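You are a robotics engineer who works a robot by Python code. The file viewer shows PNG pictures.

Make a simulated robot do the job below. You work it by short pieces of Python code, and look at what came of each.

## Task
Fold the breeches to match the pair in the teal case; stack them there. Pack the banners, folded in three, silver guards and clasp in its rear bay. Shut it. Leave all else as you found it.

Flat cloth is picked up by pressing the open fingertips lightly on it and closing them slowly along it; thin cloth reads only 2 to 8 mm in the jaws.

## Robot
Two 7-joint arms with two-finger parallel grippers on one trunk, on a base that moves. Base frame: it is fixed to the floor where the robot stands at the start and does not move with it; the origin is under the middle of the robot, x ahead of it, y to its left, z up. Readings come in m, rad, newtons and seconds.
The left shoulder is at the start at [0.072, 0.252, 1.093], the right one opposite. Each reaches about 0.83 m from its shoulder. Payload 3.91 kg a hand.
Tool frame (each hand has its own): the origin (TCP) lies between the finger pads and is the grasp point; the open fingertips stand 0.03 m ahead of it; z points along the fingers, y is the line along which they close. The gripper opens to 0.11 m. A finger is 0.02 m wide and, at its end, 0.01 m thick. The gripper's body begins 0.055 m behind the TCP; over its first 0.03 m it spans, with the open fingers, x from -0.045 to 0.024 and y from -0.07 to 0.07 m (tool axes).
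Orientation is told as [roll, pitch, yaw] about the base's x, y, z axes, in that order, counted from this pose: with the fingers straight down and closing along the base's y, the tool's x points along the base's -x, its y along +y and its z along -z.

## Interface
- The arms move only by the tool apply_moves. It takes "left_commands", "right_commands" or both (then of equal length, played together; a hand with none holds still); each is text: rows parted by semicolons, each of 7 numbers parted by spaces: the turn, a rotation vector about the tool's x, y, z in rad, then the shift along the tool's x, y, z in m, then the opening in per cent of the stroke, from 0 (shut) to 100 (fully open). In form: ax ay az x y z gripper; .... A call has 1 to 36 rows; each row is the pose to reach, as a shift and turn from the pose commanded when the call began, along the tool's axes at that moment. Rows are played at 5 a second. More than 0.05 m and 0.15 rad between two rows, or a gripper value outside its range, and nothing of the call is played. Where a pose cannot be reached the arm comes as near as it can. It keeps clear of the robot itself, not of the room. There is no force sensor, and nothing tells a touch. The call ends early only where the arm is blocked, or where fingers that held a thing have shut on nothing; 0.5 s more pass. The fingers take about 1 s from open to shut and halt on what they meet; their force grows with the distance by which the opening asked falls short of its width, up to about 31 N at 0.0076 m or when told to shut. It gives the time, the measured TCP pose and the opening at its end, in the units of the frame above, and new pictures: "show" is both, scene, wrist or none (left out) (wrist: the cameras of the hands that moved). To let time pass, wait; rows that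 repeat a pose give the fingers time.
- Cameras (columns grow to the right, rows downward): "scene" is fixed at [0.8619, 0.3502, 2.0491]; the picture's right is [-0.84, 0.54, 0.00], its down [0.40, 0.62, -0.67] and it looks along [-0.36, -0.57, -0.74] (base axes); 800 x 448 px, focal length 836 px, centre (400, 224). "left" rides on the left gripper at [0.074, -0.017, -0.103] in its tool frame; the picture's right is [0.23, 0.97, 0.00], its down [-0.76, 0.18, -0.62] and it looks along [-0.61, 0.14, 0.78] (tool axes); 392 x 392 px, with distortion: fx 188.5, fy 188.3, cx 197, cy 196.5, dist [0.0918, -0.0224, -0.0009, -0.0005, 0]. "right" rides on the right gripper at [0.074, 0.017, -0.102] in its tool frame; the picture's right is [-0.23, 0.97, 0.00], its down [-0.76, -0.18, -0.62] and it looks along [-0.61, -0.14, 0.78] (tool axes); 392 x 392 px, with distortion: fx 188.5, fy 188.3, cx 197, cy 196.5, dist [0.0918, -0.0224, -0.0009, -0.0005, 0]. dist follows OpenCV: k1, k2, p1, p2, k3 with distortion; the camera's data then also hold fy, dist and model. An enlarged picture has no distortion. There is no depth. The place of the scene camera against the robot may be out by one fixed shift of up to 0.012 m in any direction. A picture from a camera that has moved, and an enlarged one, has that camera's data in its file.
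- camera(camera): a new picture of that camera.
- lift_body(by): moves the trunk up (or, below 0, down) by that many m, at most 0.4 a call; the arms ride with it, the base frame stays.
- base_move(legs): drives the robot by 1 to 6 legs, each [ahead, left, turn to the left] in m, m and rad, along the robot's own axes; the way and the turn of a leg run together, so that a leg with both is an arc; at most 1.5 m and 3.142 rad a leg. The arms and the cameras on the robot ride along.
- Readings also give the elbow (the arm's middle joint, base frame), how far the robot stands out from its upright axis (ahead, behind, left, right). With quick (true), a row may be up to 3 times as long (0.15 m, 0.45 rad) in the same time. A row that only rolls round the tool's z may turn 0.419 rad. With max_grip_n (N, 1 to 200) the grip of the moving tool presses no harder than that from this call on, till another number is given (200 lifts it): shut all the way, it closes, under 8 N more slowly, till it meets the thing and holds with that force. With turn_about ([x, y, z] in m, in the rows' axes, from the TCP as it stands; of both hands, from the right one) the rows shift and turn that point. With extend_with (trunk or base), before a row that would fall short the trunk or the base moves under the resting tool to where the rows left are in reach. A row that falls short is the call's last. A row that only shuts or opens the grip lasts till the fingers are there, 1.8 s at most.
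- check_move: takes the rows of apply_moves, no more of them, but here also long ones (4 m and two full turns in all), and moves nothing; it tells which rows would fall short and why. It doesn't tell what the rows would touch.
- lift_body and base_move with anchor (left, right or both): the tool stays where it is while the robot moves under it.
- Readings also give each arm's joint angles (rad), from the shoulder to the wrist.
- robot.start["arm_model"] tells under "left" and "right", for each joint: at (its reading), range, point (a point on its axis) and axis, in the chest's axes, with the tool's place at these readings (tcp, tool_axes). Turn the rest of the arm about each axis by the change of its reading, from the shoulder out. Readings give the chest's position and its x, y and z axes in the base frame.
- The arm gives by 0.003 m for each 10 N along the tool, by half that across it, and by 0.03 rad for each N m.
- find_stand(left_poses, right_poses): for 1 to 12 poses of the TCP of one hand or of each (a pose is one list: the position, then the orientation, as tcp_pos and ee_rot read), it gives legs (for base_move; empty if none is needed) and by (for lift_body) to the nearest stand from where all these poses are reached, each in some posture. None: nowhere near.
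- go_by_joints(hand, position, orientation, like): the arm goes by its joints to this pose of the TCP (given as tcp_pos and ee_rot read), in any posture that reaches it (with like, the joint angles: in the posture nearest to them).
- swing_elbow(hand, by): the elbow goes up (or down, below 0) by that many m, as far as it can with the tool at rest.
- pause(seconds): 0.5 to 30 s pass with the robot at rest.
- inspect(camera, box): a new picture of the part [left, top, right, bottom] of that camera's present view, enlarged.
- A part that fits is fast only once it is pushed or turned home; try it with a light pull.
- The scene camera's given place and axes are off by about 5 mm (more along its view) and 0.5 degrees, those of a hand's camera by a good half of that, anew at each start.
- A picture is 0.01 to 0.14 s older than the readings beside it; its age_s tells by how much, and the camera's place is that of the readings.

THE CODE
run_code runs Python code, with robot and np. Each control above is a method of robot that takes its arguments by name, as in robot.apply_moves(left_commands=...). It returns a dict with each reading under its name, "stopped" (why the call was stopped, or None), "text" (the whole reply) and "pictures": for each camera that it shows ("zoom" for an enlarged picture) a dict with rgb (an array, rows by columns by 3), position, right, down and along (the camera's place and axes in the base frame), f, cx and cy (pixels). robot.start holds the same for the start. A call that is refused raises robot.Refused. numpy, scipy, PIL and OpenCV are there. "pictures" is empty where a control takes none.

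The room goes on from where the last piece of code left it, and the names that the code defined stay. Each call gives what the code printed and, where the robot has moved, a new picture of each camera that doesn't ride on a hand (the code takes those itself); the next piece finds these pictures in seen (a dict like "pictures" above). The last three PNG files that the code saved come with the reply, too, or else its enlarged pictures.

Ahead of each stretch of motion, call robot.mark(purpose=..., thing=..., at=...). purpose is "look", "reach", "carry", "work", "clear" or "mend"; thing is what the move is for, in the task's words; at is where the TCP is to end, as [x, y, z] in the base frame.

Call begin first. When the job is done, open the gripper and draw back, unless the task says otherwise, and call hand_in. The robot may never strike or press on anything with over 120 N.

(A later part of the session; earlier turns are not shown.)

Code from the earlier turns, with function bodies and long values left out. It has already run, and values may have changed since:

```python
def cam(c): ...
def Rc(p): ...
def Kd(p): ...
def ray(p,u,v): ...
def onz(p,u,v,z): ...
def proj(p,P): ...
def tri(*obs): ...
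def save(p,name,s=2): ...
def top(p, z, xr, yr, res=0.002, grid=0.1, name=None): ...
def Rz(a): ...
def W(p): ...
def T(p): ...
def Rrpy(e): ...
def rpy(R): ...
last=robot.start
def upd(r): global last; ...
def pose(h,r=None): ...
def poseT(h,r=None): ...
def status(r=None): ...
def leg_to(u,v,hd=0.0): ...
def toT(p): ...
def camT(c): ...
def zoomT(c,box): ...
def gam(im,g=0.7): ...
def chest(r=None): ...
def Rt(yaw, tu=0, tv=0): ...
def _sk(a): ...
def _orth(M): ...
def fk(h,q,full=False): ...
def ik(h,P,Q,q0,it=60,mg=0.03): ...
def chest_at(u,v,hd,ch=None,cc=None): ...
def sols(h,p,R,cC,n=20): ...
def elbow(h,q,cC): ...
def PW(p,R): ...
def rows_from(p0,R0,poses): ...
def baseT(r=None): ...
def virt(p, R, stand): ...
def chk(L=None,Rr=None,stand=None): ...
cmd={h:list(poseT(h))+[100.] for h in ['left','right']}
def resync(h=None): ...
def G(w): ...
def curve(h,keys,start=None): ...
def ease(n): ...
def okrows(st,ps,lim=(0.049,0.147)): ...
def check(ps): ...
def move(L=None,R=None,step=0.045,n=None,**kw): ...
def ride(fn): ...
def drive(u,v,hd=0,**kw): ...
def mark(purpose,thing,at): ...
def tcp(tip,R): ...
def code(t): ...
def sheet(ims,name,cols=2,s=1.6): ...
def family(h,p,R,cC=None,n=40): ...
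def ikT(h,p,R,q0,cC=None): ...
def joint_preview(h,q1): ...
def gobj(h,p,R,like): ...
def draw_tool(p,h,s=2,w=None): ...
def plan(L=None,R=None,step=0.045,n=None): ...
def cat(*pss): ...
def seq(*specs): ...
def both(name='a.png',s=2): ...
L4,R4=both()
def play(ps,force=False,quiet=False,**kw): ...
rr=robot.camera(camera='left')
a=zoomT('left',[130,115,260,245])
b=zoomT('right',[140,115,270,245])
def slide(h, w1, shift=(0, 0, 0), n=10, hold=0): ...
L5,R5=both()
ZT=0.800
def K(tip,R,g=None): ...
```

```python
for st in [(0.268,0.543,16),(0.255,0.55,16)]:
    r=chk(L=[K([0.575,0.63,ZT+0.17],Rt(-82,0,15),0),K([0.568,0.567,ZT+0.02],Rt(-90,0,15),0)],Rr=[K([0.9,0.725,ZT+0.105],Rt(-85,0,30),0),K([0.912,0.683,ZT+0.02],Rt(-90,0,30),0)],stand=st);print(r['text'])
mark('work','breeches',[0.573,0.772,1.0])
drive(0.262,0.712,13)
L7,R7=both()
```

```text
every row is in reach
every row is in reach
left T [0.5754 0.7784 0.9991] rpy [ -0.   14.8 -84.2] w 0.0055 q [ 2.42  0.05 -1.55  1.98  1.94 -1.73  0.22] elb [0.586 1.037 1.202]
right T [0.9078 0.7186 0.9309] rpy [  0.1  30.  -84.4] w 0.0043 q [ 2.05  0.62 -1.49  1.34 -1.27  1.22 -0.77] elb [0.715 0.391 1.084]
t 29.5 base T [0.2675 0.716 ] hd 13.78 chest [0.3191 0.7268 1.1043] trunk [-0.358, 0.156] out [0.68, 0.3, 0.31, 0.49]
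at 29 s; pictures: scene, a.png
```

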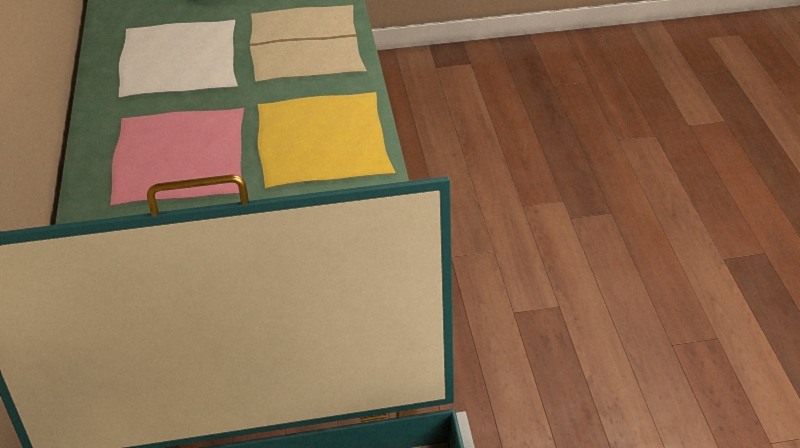

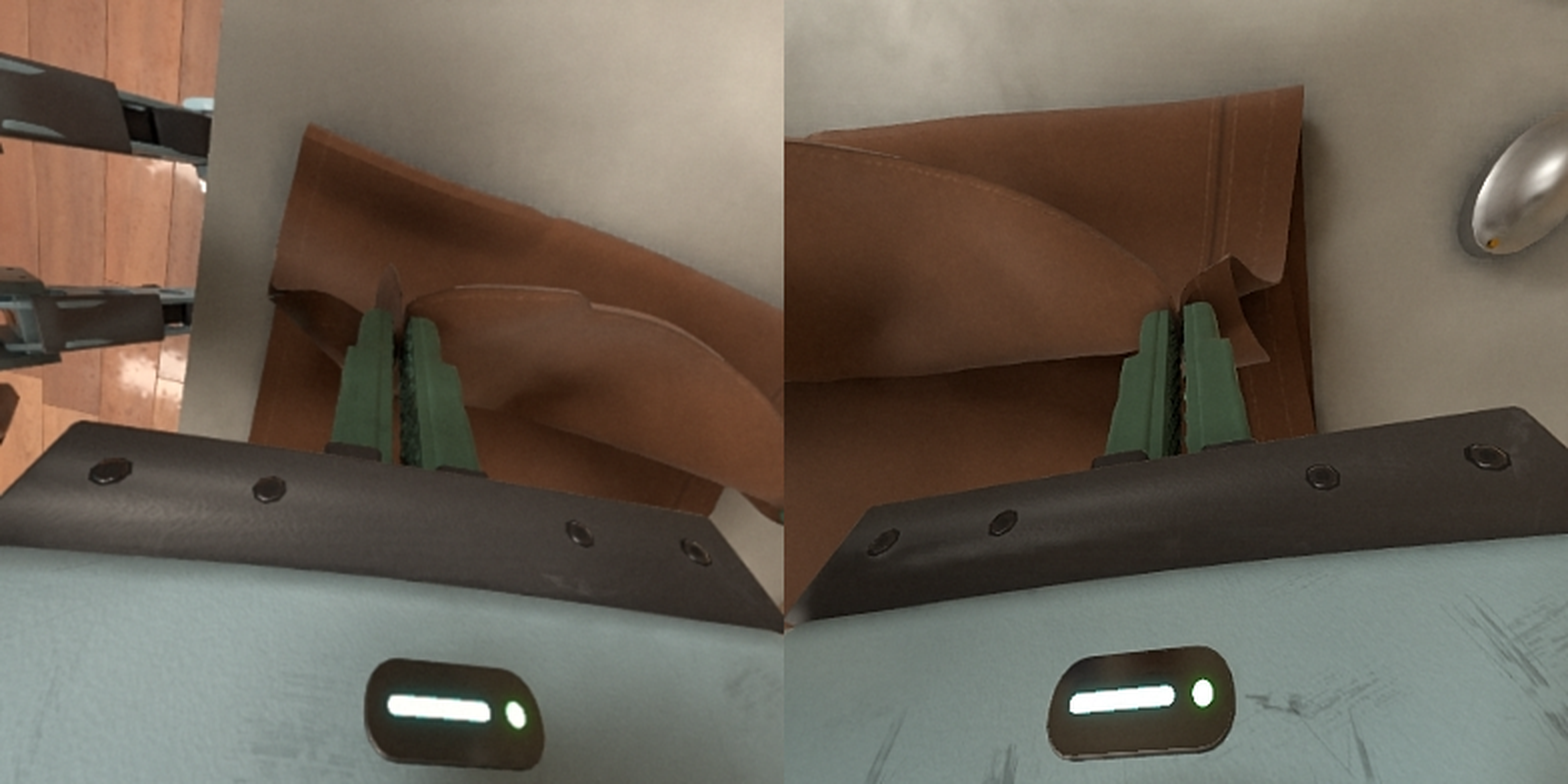

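```python
def pad(ims):
    H=max(i.shape[0] for i in ims);return np.hstack([np.pad(i,((0,H-i.shape[0]),(0,6),(0,0))) for i in ims])
print(onz(R7,(1303-784)/2,86/2,0.81),onz(R7,(820-784)/2,131/2,0.81),onz(L7,309/2,123/2,0.81),onz(L7,555/2,218/2,0.81))
save(pad([top(L7,0.805,(0.43,1.03),(0.5,1.0),0.0008,0.05),top(R7,0.805,(0.43,1.03),(0.5,1.0),0.0008,0.05)]),'a.png',1.2)
```

```text
[0.9761 0.8577 0.81  ] [0.6864 0.8755 0.81  ] [0.4999 0.8619 0.81  ] [0.6825 0.8651 0.81  ]
at 29 s; pictures: a.png
```

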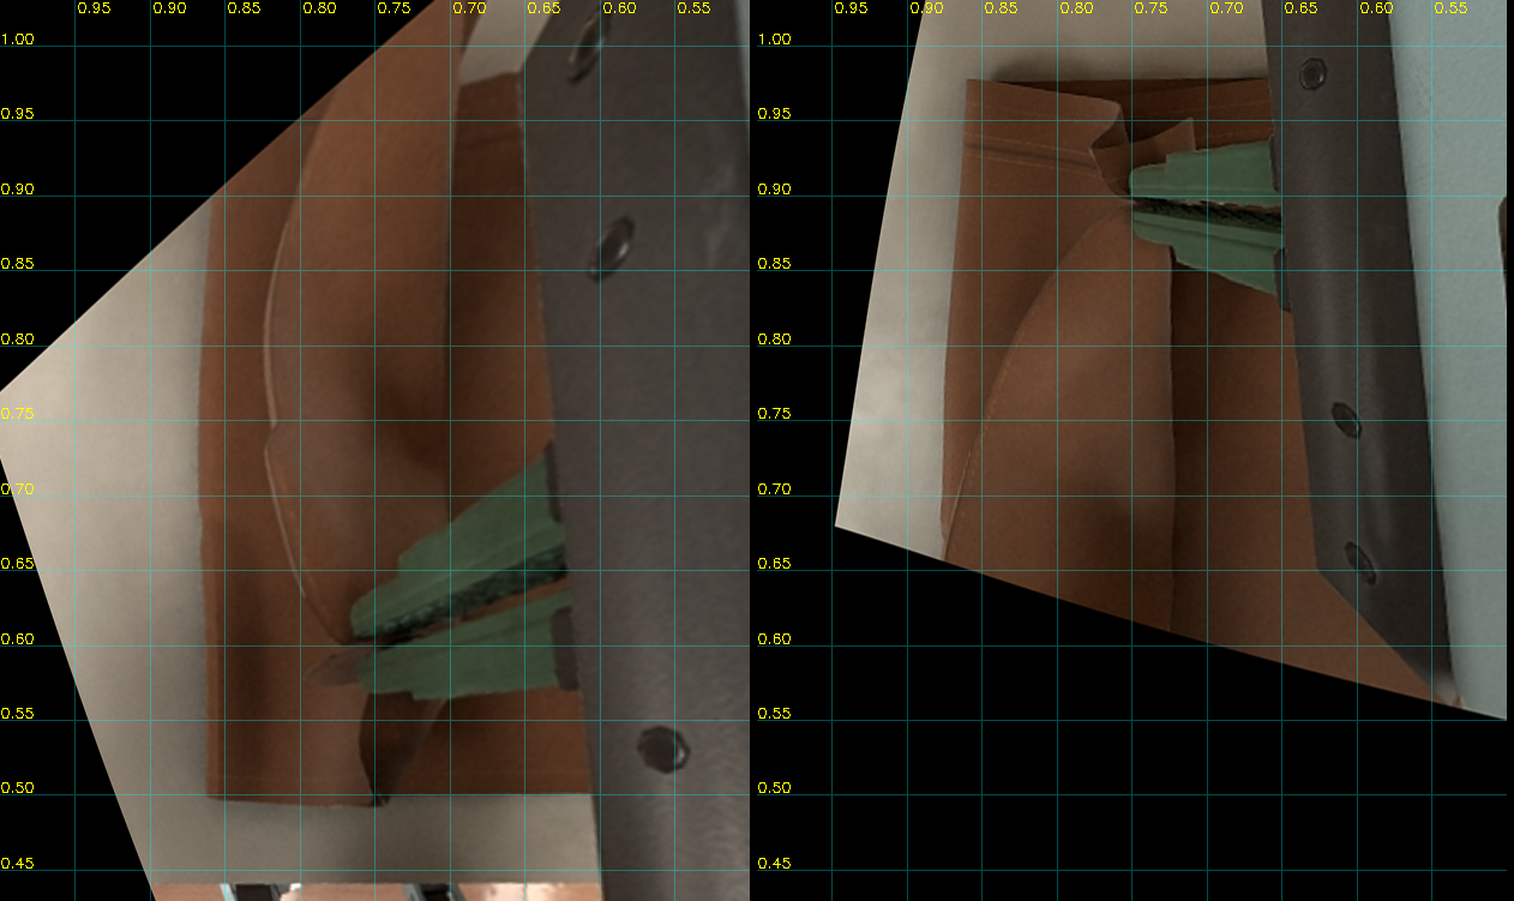

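```python
for st in [(0.27,0.50,18),(0.27,0.47,20),(0.26,0.47,20),(0.27,0.45,22),(0.26,0.5,16)]:
    r=chk(L=[tuple(cmd['left']),K([0.572,0.66,ZT+0.16],Rt(-88,0,28),0),K([0.568,0.572,ZT+0.05],Rt(-90,0,38),0),K([0.568,0.567,ZT+0.035],Rt(-90,0,35),0)],
          Rr=[tuple(cmd['right']),K([0.908,0.71,ZT+0.09],Rt(-88,0,42),0),K([0.912,0.685,ZT+0.045],Rt(-90,0,52),0),K([0.912,0.683,ZT+0.03],Rt(-90,0,50),0)],stand=st);print(st,r['text'])
    cE=chest_at(*st)
    for h,k in (('left',K([0.568,0.572,ZT+0.05],Rt(-90,0,38))),('right',K([0.912,0.685,ZT+0.045],Rt(-90,0,52)))):
        q,e=ikT(h,k[0],k[1],last[h+'_joint angles'],cE);print('   ',h,q.round(2),round(e,4),elbow(h,q,cE).round(2))
```

```text
(0.27, 0.5, 18) left hand would fall short: row 3, 4 (row 3: the arm would meet the robot's body; short by 0.023 m and 0.035 rad; another posture of the arm reaches the last pose; with extend_with the robot looks for a place from which the rows are in reach)
    left [ 2.3  -0.35 -1.89  1.77  1.8  -1.81  0.17] 0.0 [0.59 0.72 1.14]
    right [ 1.8   0.47 -1.4   1.23 -1.25  0.76 -0.78] 0.0001 [0.74 0.26 1.01]
(0.27, 0.47, 20) every row is in reach
    left [ 2.3  -0.3  -1.9   1.83  1.77 -1.81  0.14] 0.0 [0.58 0.72 1.15]
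    right [ 1.8   0.44 -1.41  1.21 -1.27  0.74 -0.74] 0.0001 [0.75 0.25 1.01]
(0.26, 0.47, 20) every row is in reach
    left [ 2.3  -0.29 -1.9   1.8   1.75 -1.81  0.11] 0.0 [0.57 0.72 1.14]
    right [ 1.8   0.42 -1.39  1.15 -1.25  0.76 -0.78] 0.0001 [0.74 0.26 1.01]
(0.27, 0.45, 22) every row is in reach
    left [ 2.3  -0.27 -1.9   1.86  1.74 -1.81  0.11] 0.0 [0.57 0.72 1.15]
    right [ 1.81  0.45 -1.41  1.2  -1.29  0.72 -0.7 ] 0.0001 [0.75 0.25 1.01]
(0.26, 0.5, 16) every row is in reach
    left [ 2.29 -0.32 -1.9   1.76  1.8  -1.81  0.16] 0.0 [0.59 0.72 1.14]
    right [ 1.8   0.38 -1.38  1.11 -1.22  0.81 -0.85] 0.0001 [0.72 0.27 1.  ]
at 29 s; pictures: scene
```

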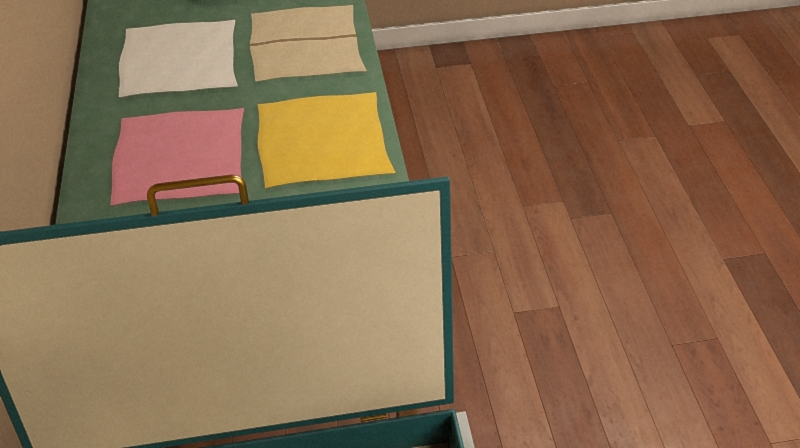

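```python
mark('work','breeches',[0.568,0.555,0.88])
drive(0.26,0.485,18.5,anchor='both')
resync()
move(L=[K([0.572,0.67,ZT+0.15],Rt(-88,0,27)),K([0.568,0.578,ZT+0.06],Rt(-90,0,37))],
     R=[K([0.909,0.712,ZT+0.09],Rt(-88,0,38)),K([0.912,0.688,ZT+0.055],Rt(-90,0,44))],step=0.03)
L8,R8=both('b.png')
save(pad([top(L8,0.805,(0.43,1.03),(0.45,0.95),0.0008,0.05),top(R8,0.805,(0.43,1.03),(0.45,0.95),0.0008,0.05)]),'a.png',1.2)
```

```text
left T [0.5779 0.7726 0.9989] rpy [  0.1  14.6 -84.4] w 0.0055 q [ 2.37  0.68 -1.57  2.2   1.78 -1.83 -0.28] elb [0.444 1.    1.169]
right T [0.9101 0.7124 0.9311] rpy [  0.3  30.  -84.4] w 0.0043 q [ 2.07  0.04 -1.48  0.68 -1.31  1.21 -0.76] elb [0.719 0.382 1.088]
t 35.0 base T [0.2621 0.4754] hd 18.3 chest [0.3121 0.4951 1.1042] trunk [-0.358, 0.156] out [0.74, 0.3, 0.5, 0.31]
left at [0.5682 0.5597 0.883 ] err mm [ 0.2 -0.2 -1. ] rot err 0.006 w 0.0055 q [ 2.21 -0.24 -1.84  1.83  1.71 -1.9   0.15] elb [0.58 0.74 1.13]
right at [0.9122 0.667  0.8756] err mm [ 0.2 -0.2 -1. ] rot err 0.003 w 0.0043 q [ 1.87  0.33 -1.43  1.06 -1.32  0.89 -0.7 ] elb [0.73 0.28 1.03]
rows 10 t 38.1 chest z 1.1092
at 38 s; pictures: scene, b.png, a.png
```

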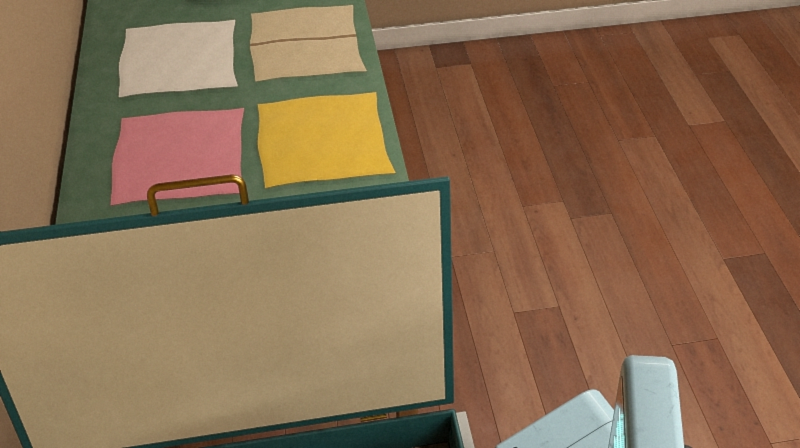

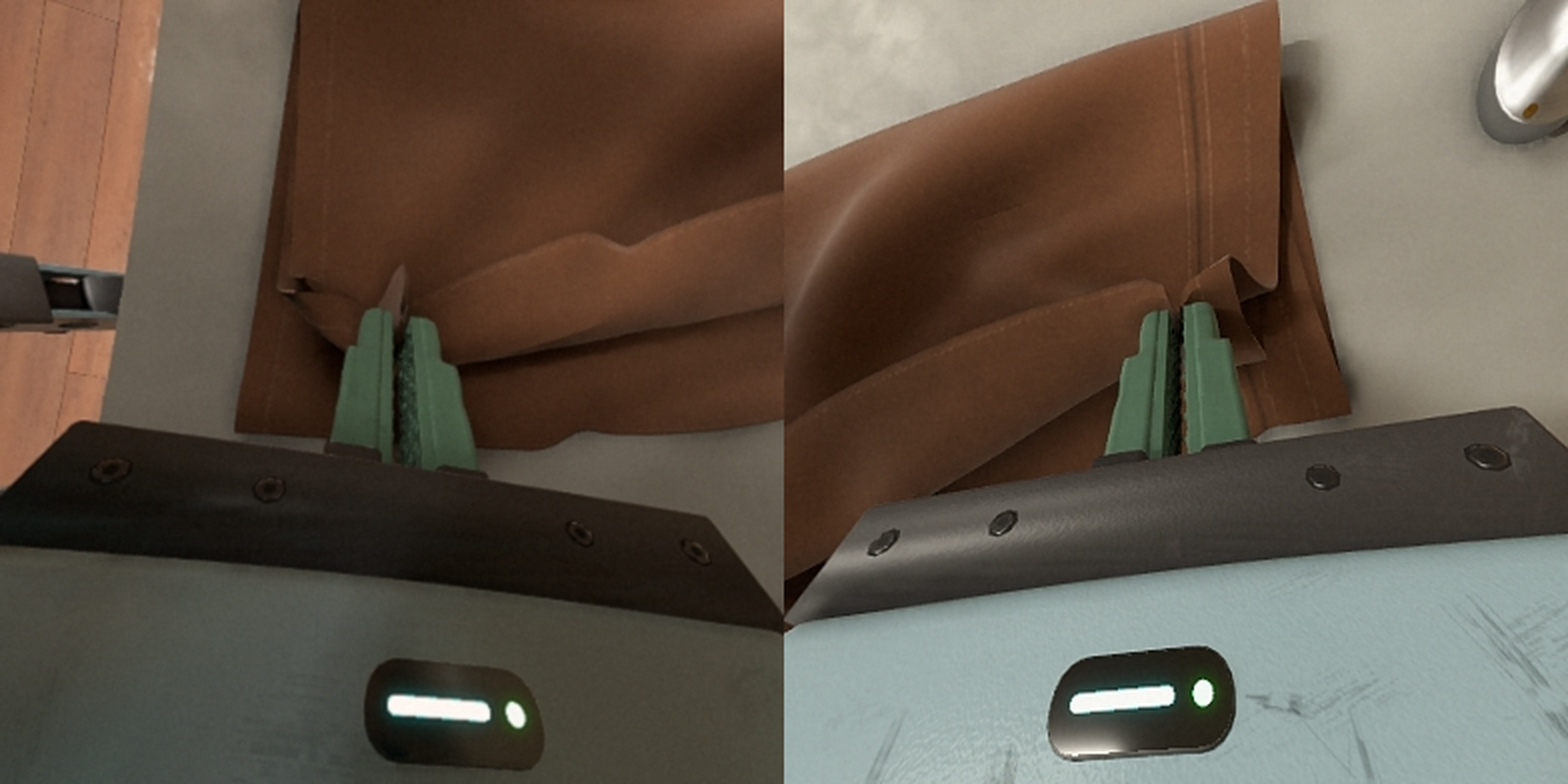

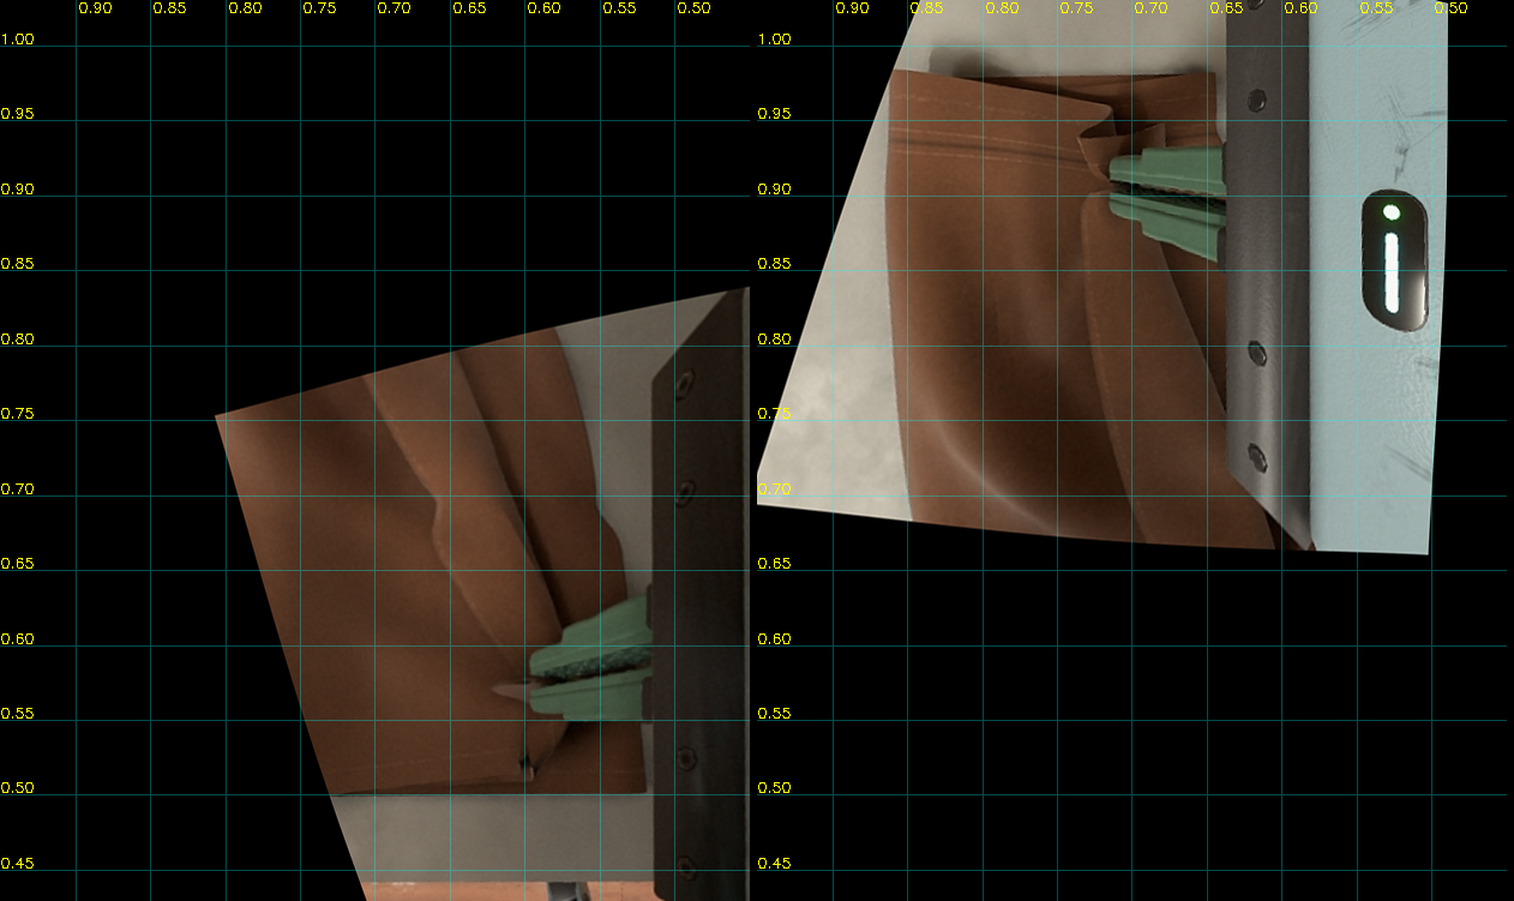

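```python
RL=Rt(-90,0,37);RR=Rt(-90,0,46)
mark('work','breeches',tcp([0.570,0.567,ZT+0.055],RL))
move(L=[K([0.570,0.567,ZT+0.055],RL)],R=[K([0.914,0.665,ZT+0.05],RR)],step=0.012)
L9,R9=both('b.png')
mark('clear','breeches',[0.58,0.62,1.05])
ps=seq({'left':slide('left',0.07,(-0.012,0,0),3),'right':slide('right',0.07,(0.012,0,0),3)},
       dict(L=[K([0.565,0.575,ZT+0.13],Rt(-90,0,25),100),K([0.60,0.62,ZT+0.2],Rt(-90,0,15),100)],R=[K([0.915,0.66,ZT+0.13],Rt(-90,0,38),100),K([0.86,0.65,ZT+0.19],Rt(-90,0,25),100)]))
print(check(ps)['text'])
play(ps)
L10,R10=both('c.png')
```

```text
left at [0.5703 0.5484 0.8786] err mm [ 0.3 -0.5 -0.4] rot err 0.004 w 0.0055 q [ 2.14 -0.26 -1.82  1.78  1.66 -1.95  0.15] elb [0.58 0.73 1.11]
right at [0.9147 0.643  0.8713] err mm [ 0.7 -0.4  0.5] rot err 0.004 w 0.0043 q [ 1.84  0.41 -1.41  1.13 -1.31  0.86 -0.74] elb [0.73 0.26 1.02]
rows 3 t 39.5 chest z 1.11
every row is in reach
left at [0.6006 0.6118 1.0291] err mm [ 0.6 -0.4  0.1] rot err 0.006 w 0.11 q [ 2.48  0.18 -1.57  1.95  1.92 -1.76 -0.14] elb [0.53 0.86 1.22]
right at [0.8603 0.6365 1.0166] err mm [ 0.3 -0.8 -0.6] rot err 0.005 w 0.11 q [ 2.23  0.36 -1.52  1.29 -1.34  1.29 -0.33] elb [0.74 0.28 1.14]
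rows 8 t 42.0 chest z 1.1091
at 42 s; pictures: scene, b.png, c.png
```

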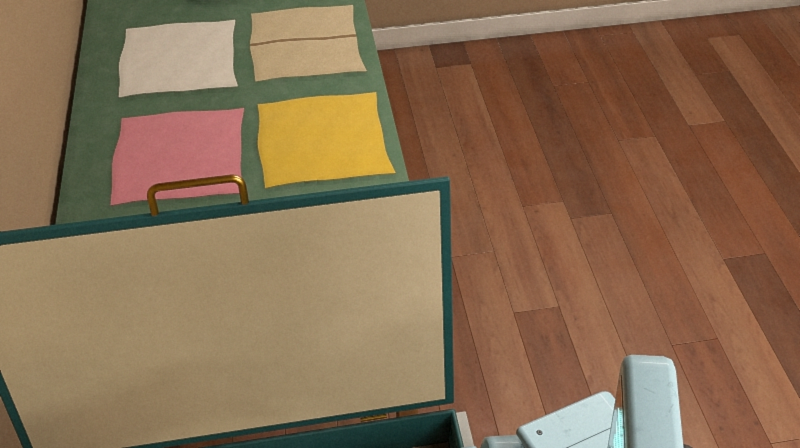

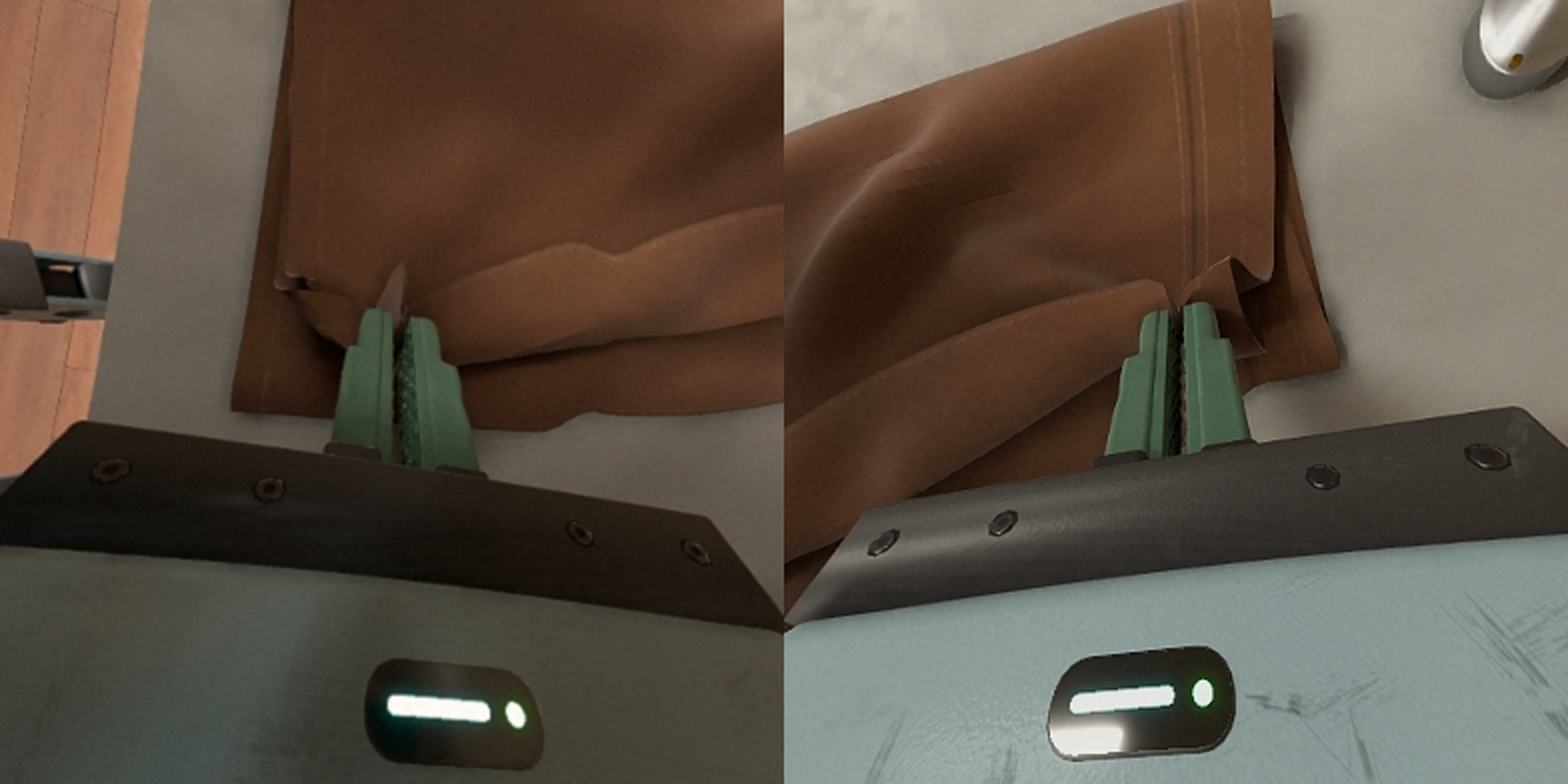

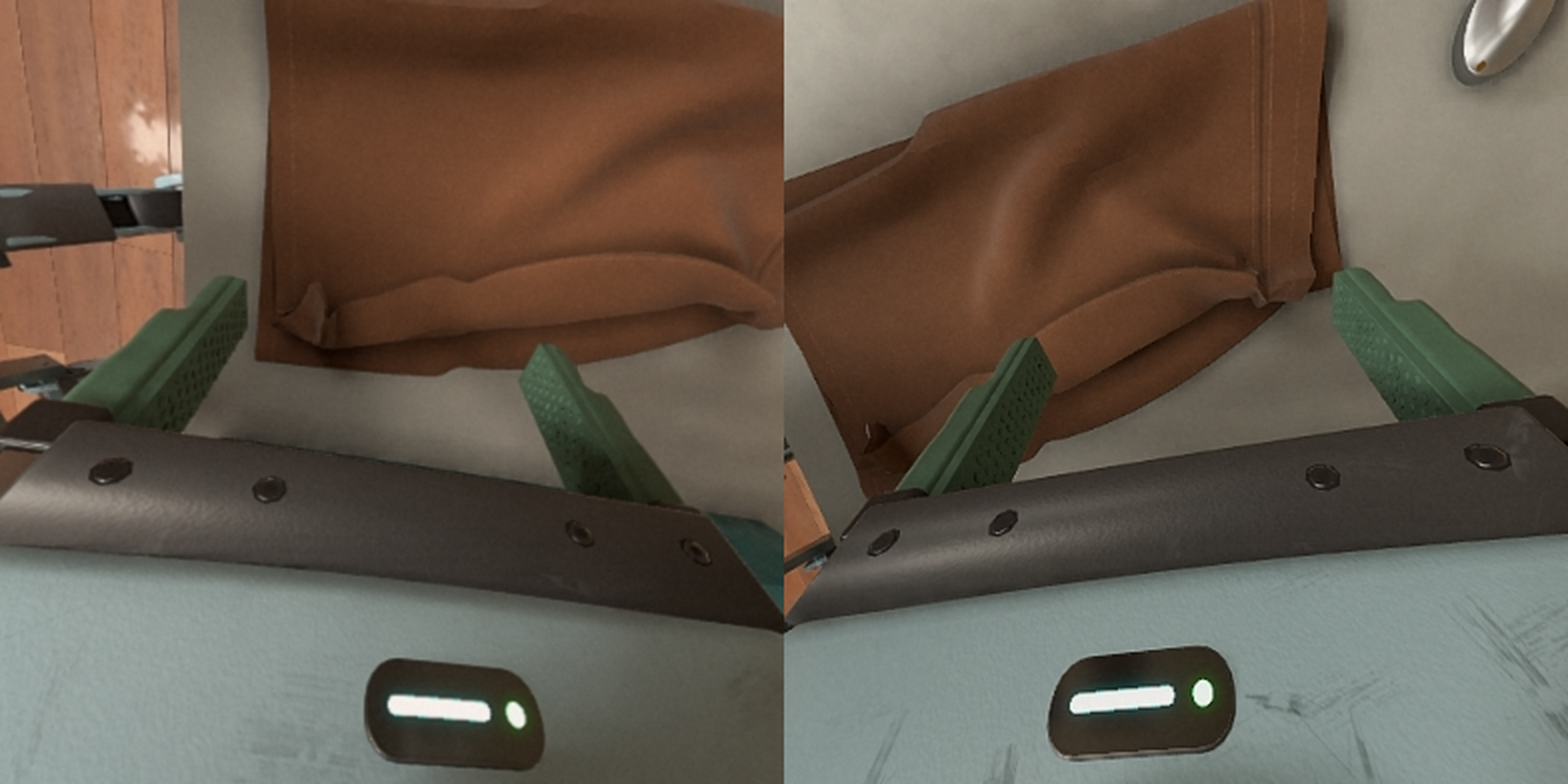

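```python
L10=camT('left');R10=camT('right')
save(pad([gam(top(L10,0.81,(0.43,1.03),(0.45,0.9),0.0007,0.05)),gam(top(R10,0.81,(0.43,1.03),(0.45,0.9),0.0007,0.05))]),'a.png',1.2)
sheet([gam(z['rgb']) for z in [zoomT('left',[115,110,215,210]),zoomT('left',[200,90,320,210]),zoomT('right',[180,90,290,200]),zoomT('right',[70,40,220,190])]],'b.png')
```

```text
at 42 s; pictures: a.png, b.png
```

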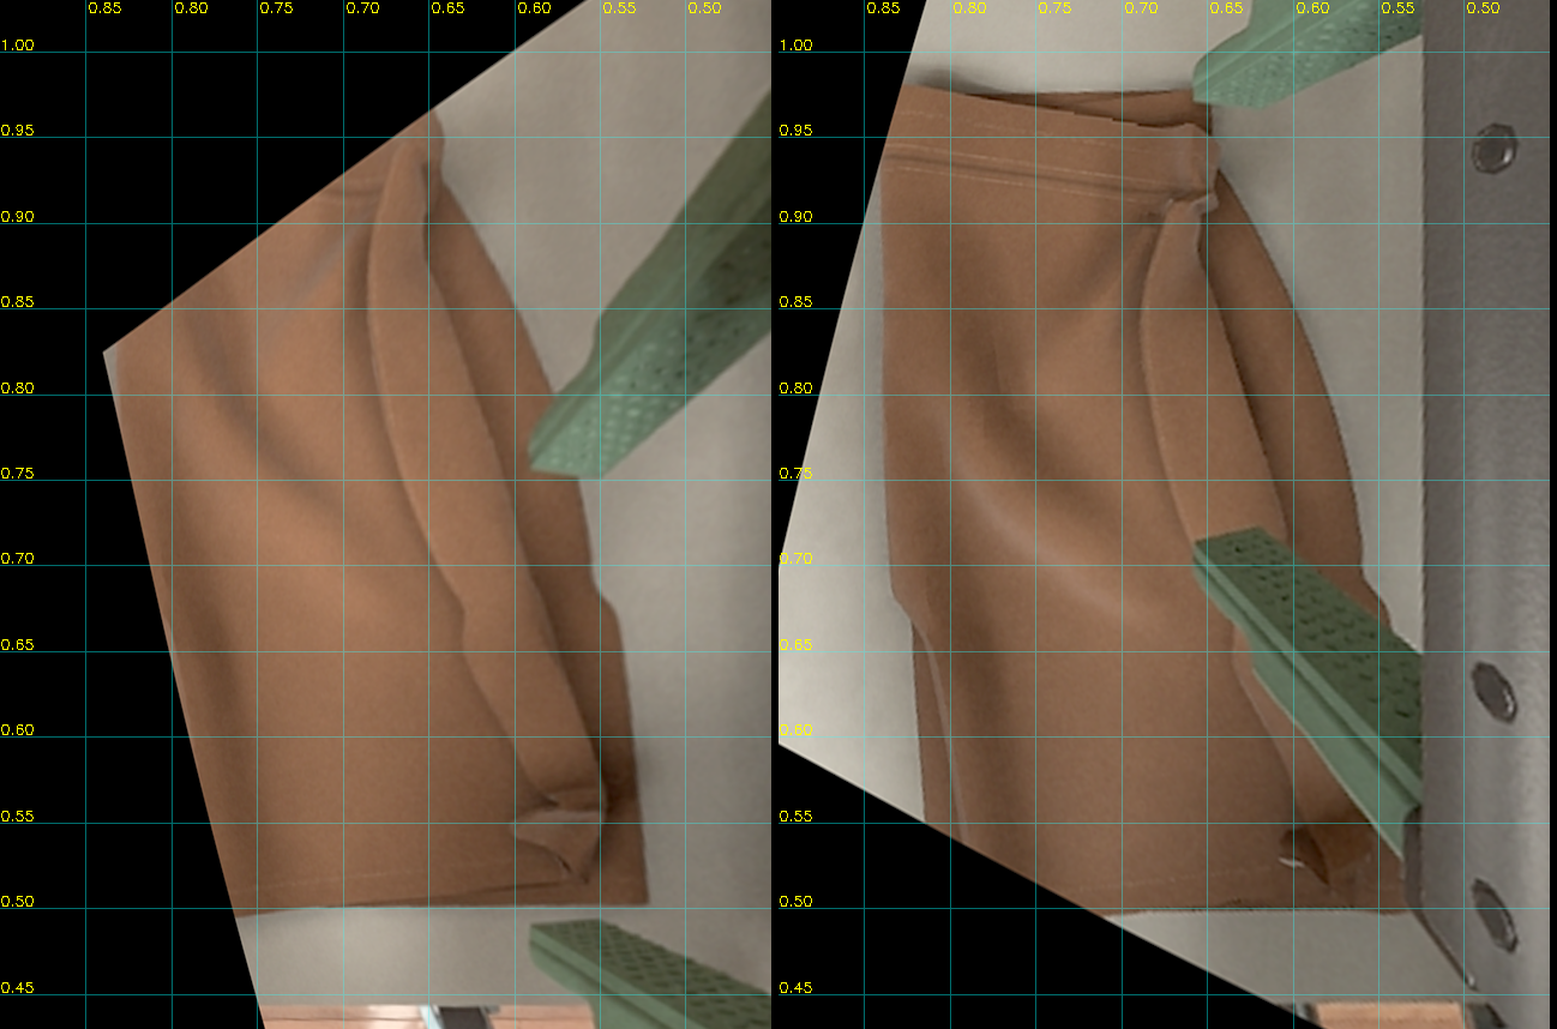

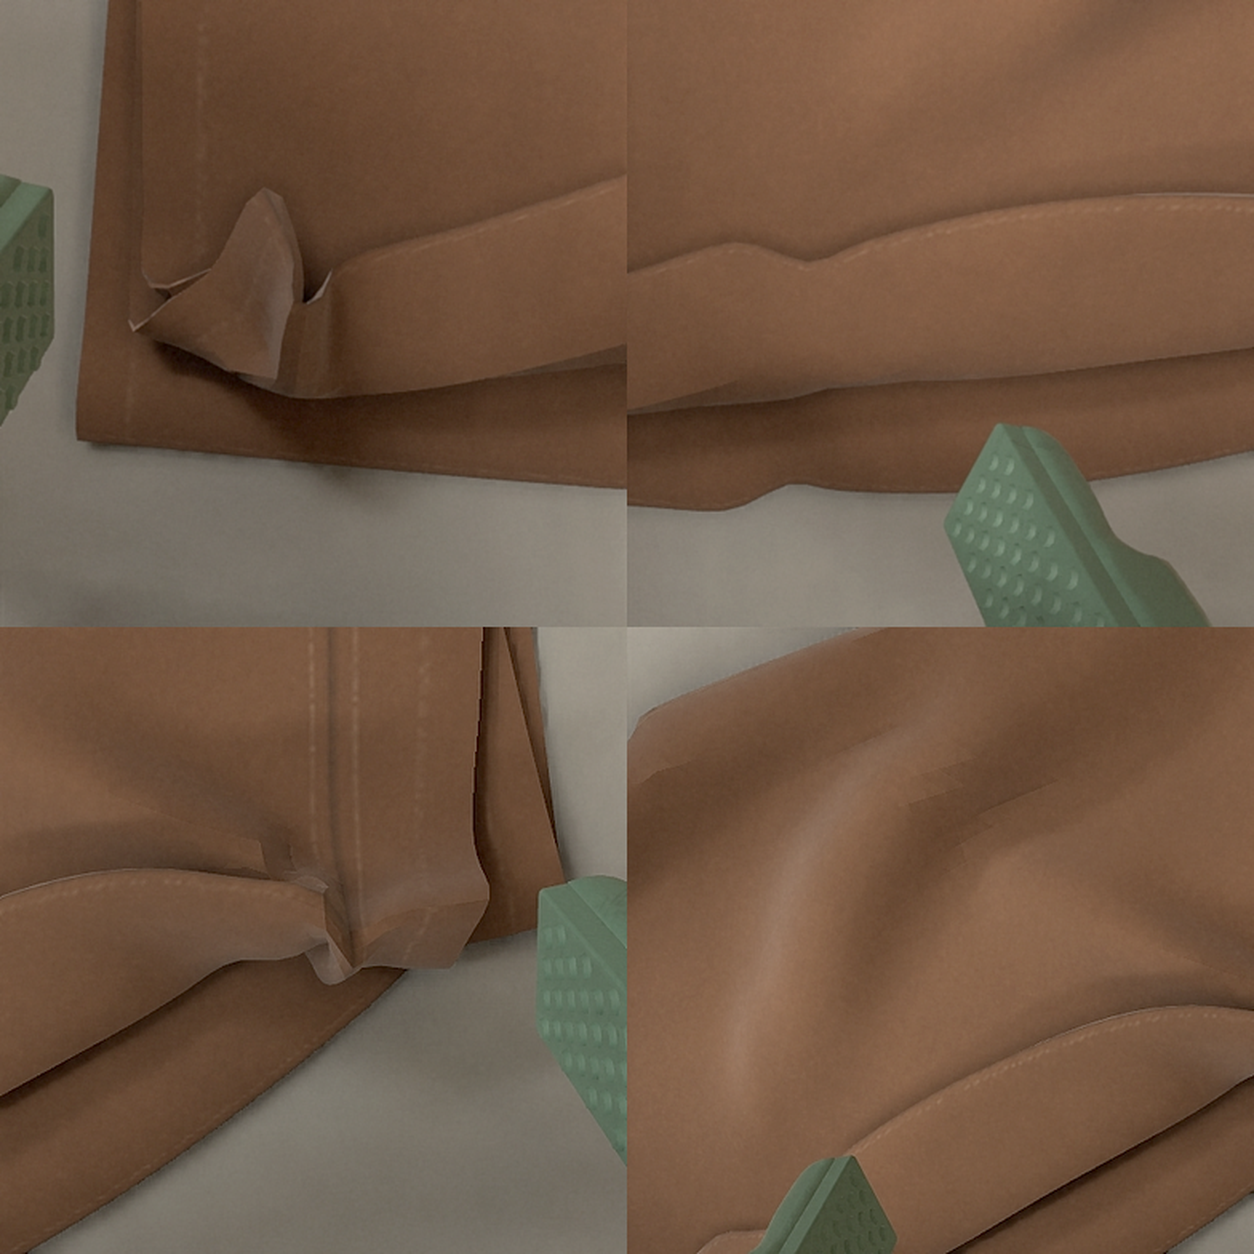

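```python
RLh=Rt(-90,0,-35);RRb=Rt(-90)
ps=seq(dict(L=[K([0.69,0.78,ZT+0.14],Rt(-90,0,-15)),K([0.75,0.803,ZT+0.05],RLh)],R=[K([0.83,0.67,ZT+0.13],Rt(-90,0,15)),K([0.75,0.714,ZT+0.05],RRb)]),
       dict(L=[K([0.75,0.803,ZT+0.0065],RLh)],R=[K([0.75,0.714,ZT+0.005],RRb)],step=0.014))
print(check(ps)['text'])
mark('mend','breeches',[0.75,0.714,0.835])
play(ps)
L11,R11=both()
```

```text
every row is in reach
left at [0.7497 0.8201 0.8335] err mm [-0.3 -0.1  2.4] rot err 0.006 w 0.11 q [ 1.83  0.66 -1.46  1.29  1.98 -1.31 -1.37] elb [0.45 0.99 1.03]
right at [0.7497 0.7131 0.8352] err mm [-0.3 -0.9  0.2] rot err 0.003 w 0.11 q [ 2.07 -0.07 -1.78  1.13 -1.5   1.37 -0.05] elb [0.7  0.41 1.08]
rows 13 t 45.0 chest z 1.1083
at 45 s; pictures: scene, a.png
```

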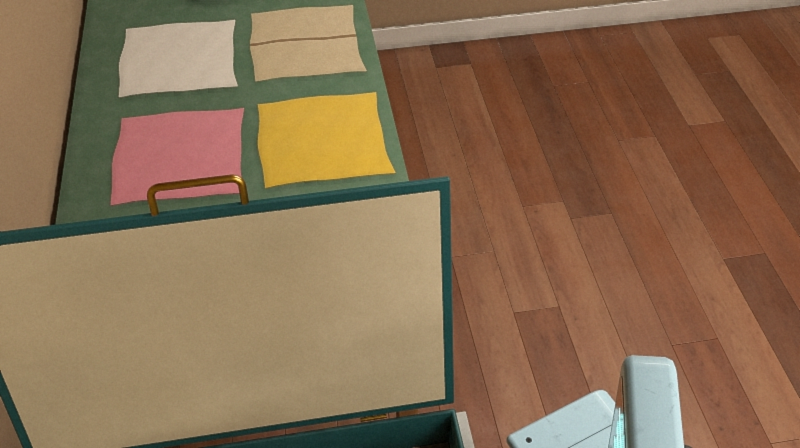

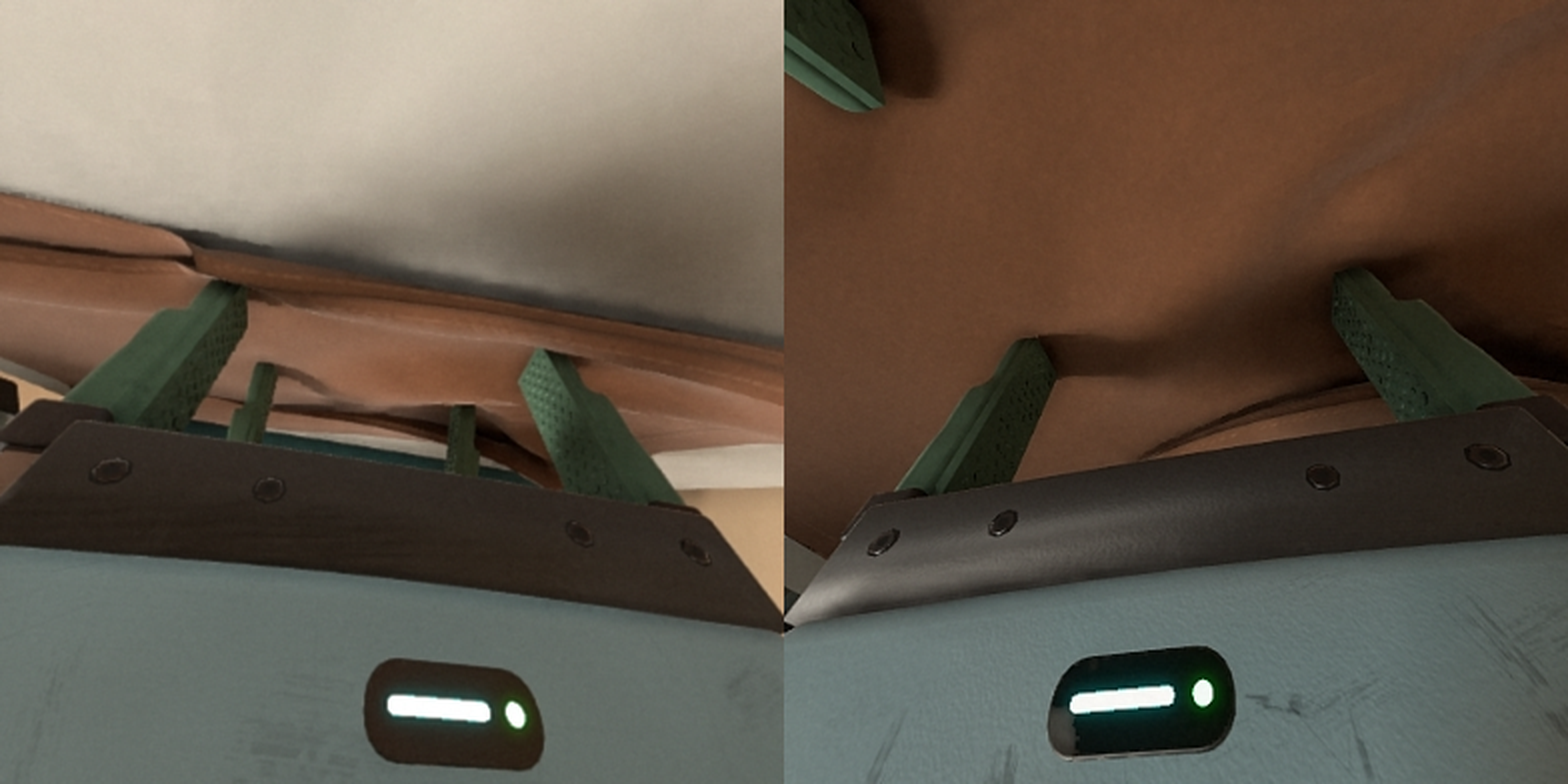

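```python
mark('mend','breeches',[0.755,0.525,0.835])
move(R=[K([0.755,0.525,ZT+0.005],RRb)],step=0.018)
L12,R12=both()
```

```text
right at [0.755  0.5246 0.835 ] err mm [ 0.  -0.4 -0. ] rot err 0.0 w 0.11 q [ 2.15  0.5  -1.86  1.81 -1.58  1.31  0.05] elb [0.74 0.23 1.11]
rows 11 t 47.9 chest z 1.1079
at 48 s; pictures: scene, a.png
```

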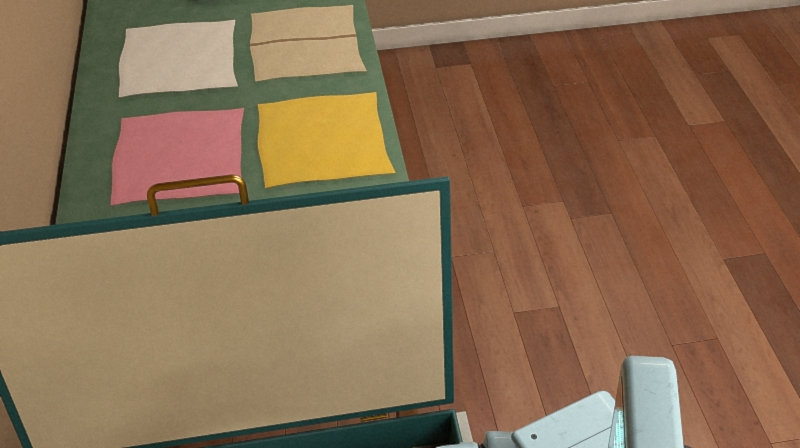

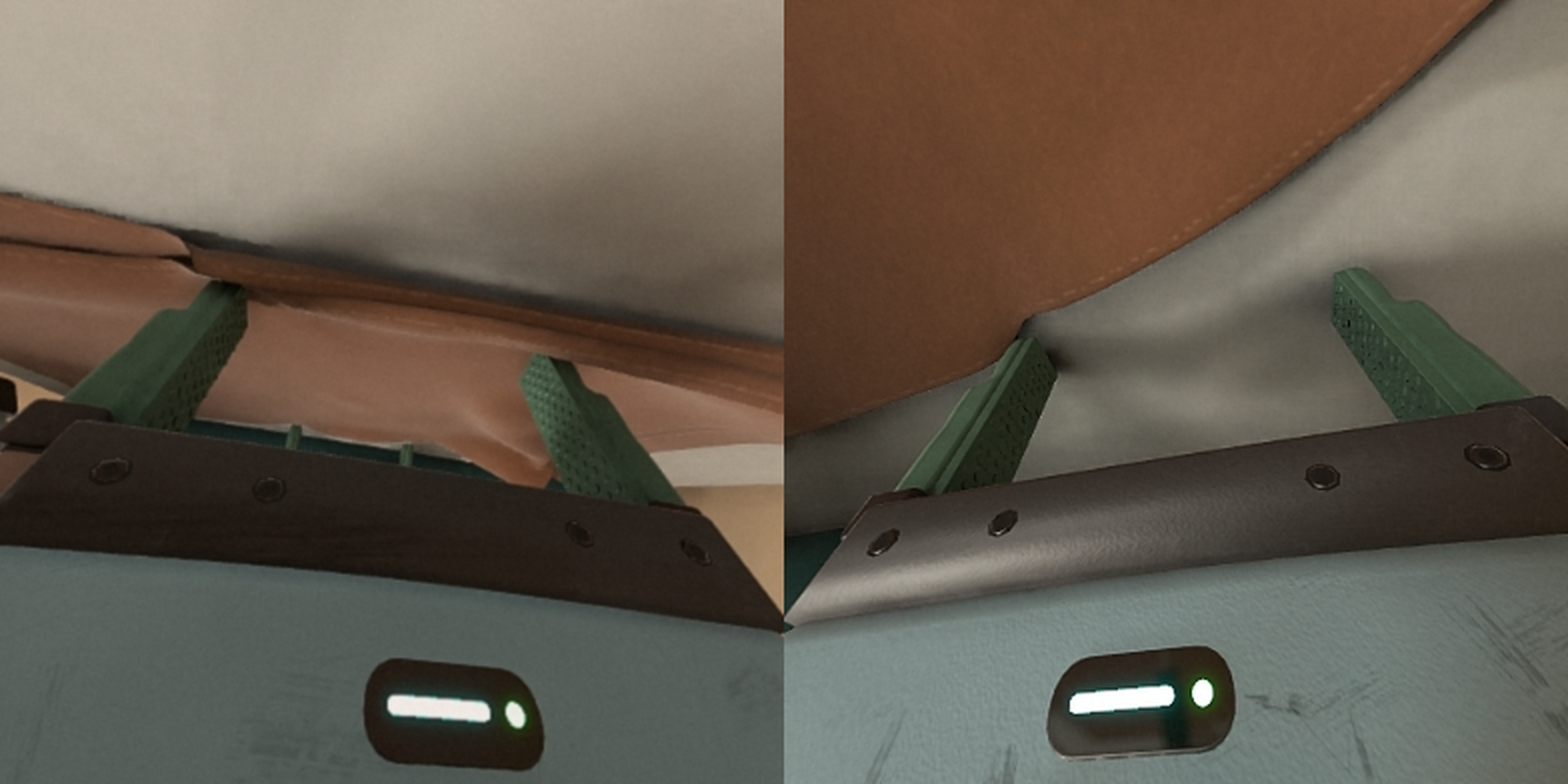

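```python
mark('clear','breeches',[0.73,0.58,1.02])
move(R=[K([0.75,0.535,ZT+0.07],Rt(-90,0,5)),K([0.73,0.59,ZT+0.19],Rt(-90,0,18))])
R13=camT('right');save(R13,'a.png')
save(gam(top(R13,0.808,(0.43,1.03),(0.45,0.9),0.0007,0.05)),'b.png',1.2)
```

```text
right at [0.7301 0.5799 1.0185] err mm [ 0.1 -0.9 -0. ] rot err 0.003 w 0.11 q [ 2.36  0.54 -1.59  1.87 -1.34  1.3   0.09] elb [0.73 0.21 1.18]
rows 5 t 49.5 chest z 1.1088
at 50 s; pictures: scene, a.png, b.png
```

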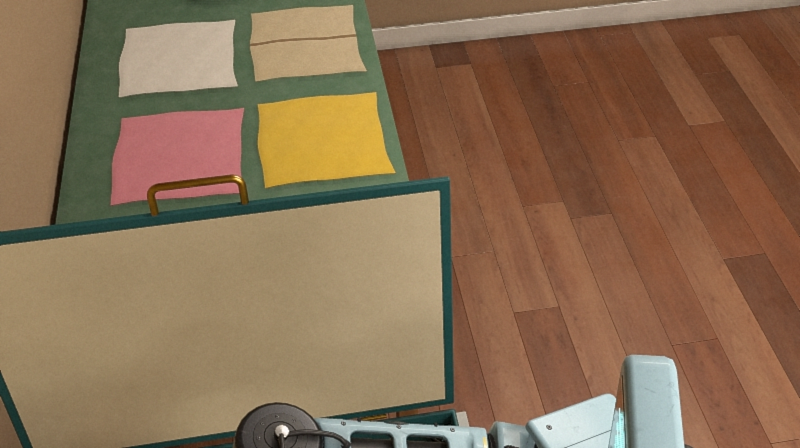

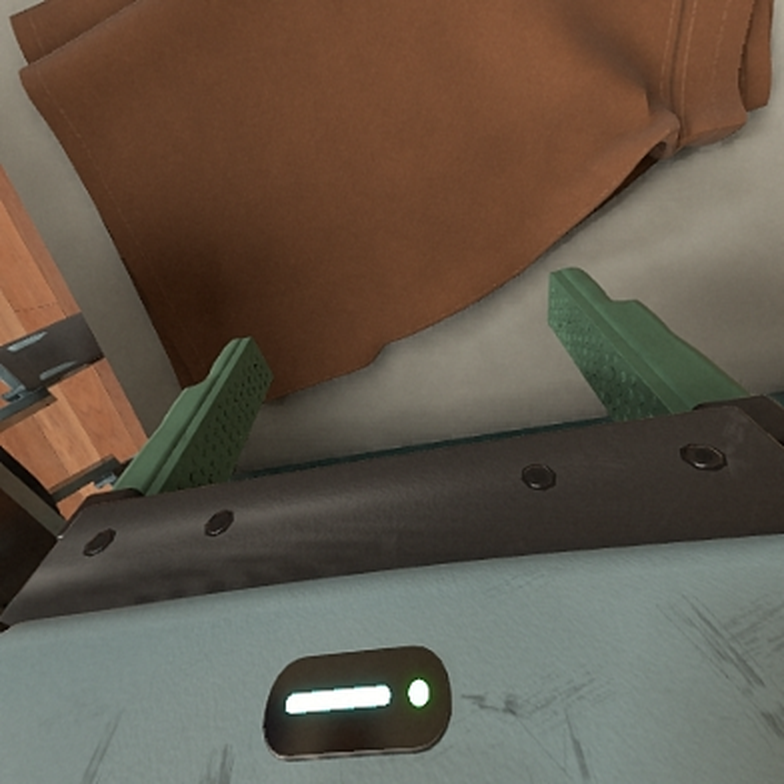

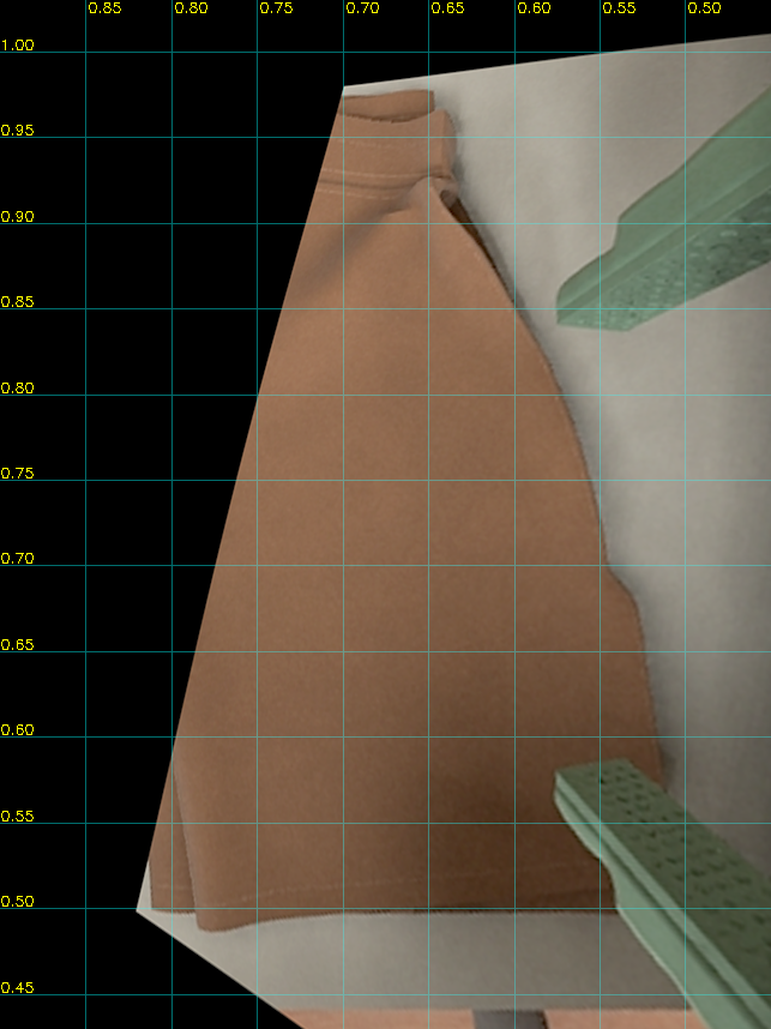

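```python
mark('reach','breeches',[0.697,0.572,0.93])
move(L=[K([0.745,0.806,ZT+0.05],Rt(-90,0,-28)),K([0.697,0.80,ZT+0.11],Rt(-90),G(0.06))],R=[K([0.697,0.572,ZT+0.11],Rt(-90),G(0.06))])
L14,R14=both()
save(pad([gam(top(L14,0.806,(0.43,1.03),(0.45,0.9),0.0007,0.05)),gam(top(R14,0.806,(0.43,1.03),(0.45,0.9),0.0007,0.05))]),'b.png',1.1)
```

```text
left at [0.6967 0.8    0.9401] err mm [-0.3  0.   0.1] rot err 0.006 w 0.0597 q [ 2.21  0.65 -1.63  1.77  1.66 -1.56 -0.78] elb [0.46 1.   1.13]
right at [0.6977 0.5709 0.9404] err mm [ 0.7 -1.1  0.4] rot err 0.003 w 0.0601 q [ 2.34  0.38 -1.76  1.88 -1.37  1.42  0.21] elb [0.73 0.27 1.17]
rows 6 t 51.2 chest z 1.1078
at 51 s; pictures: scene, a.png, b.png
```

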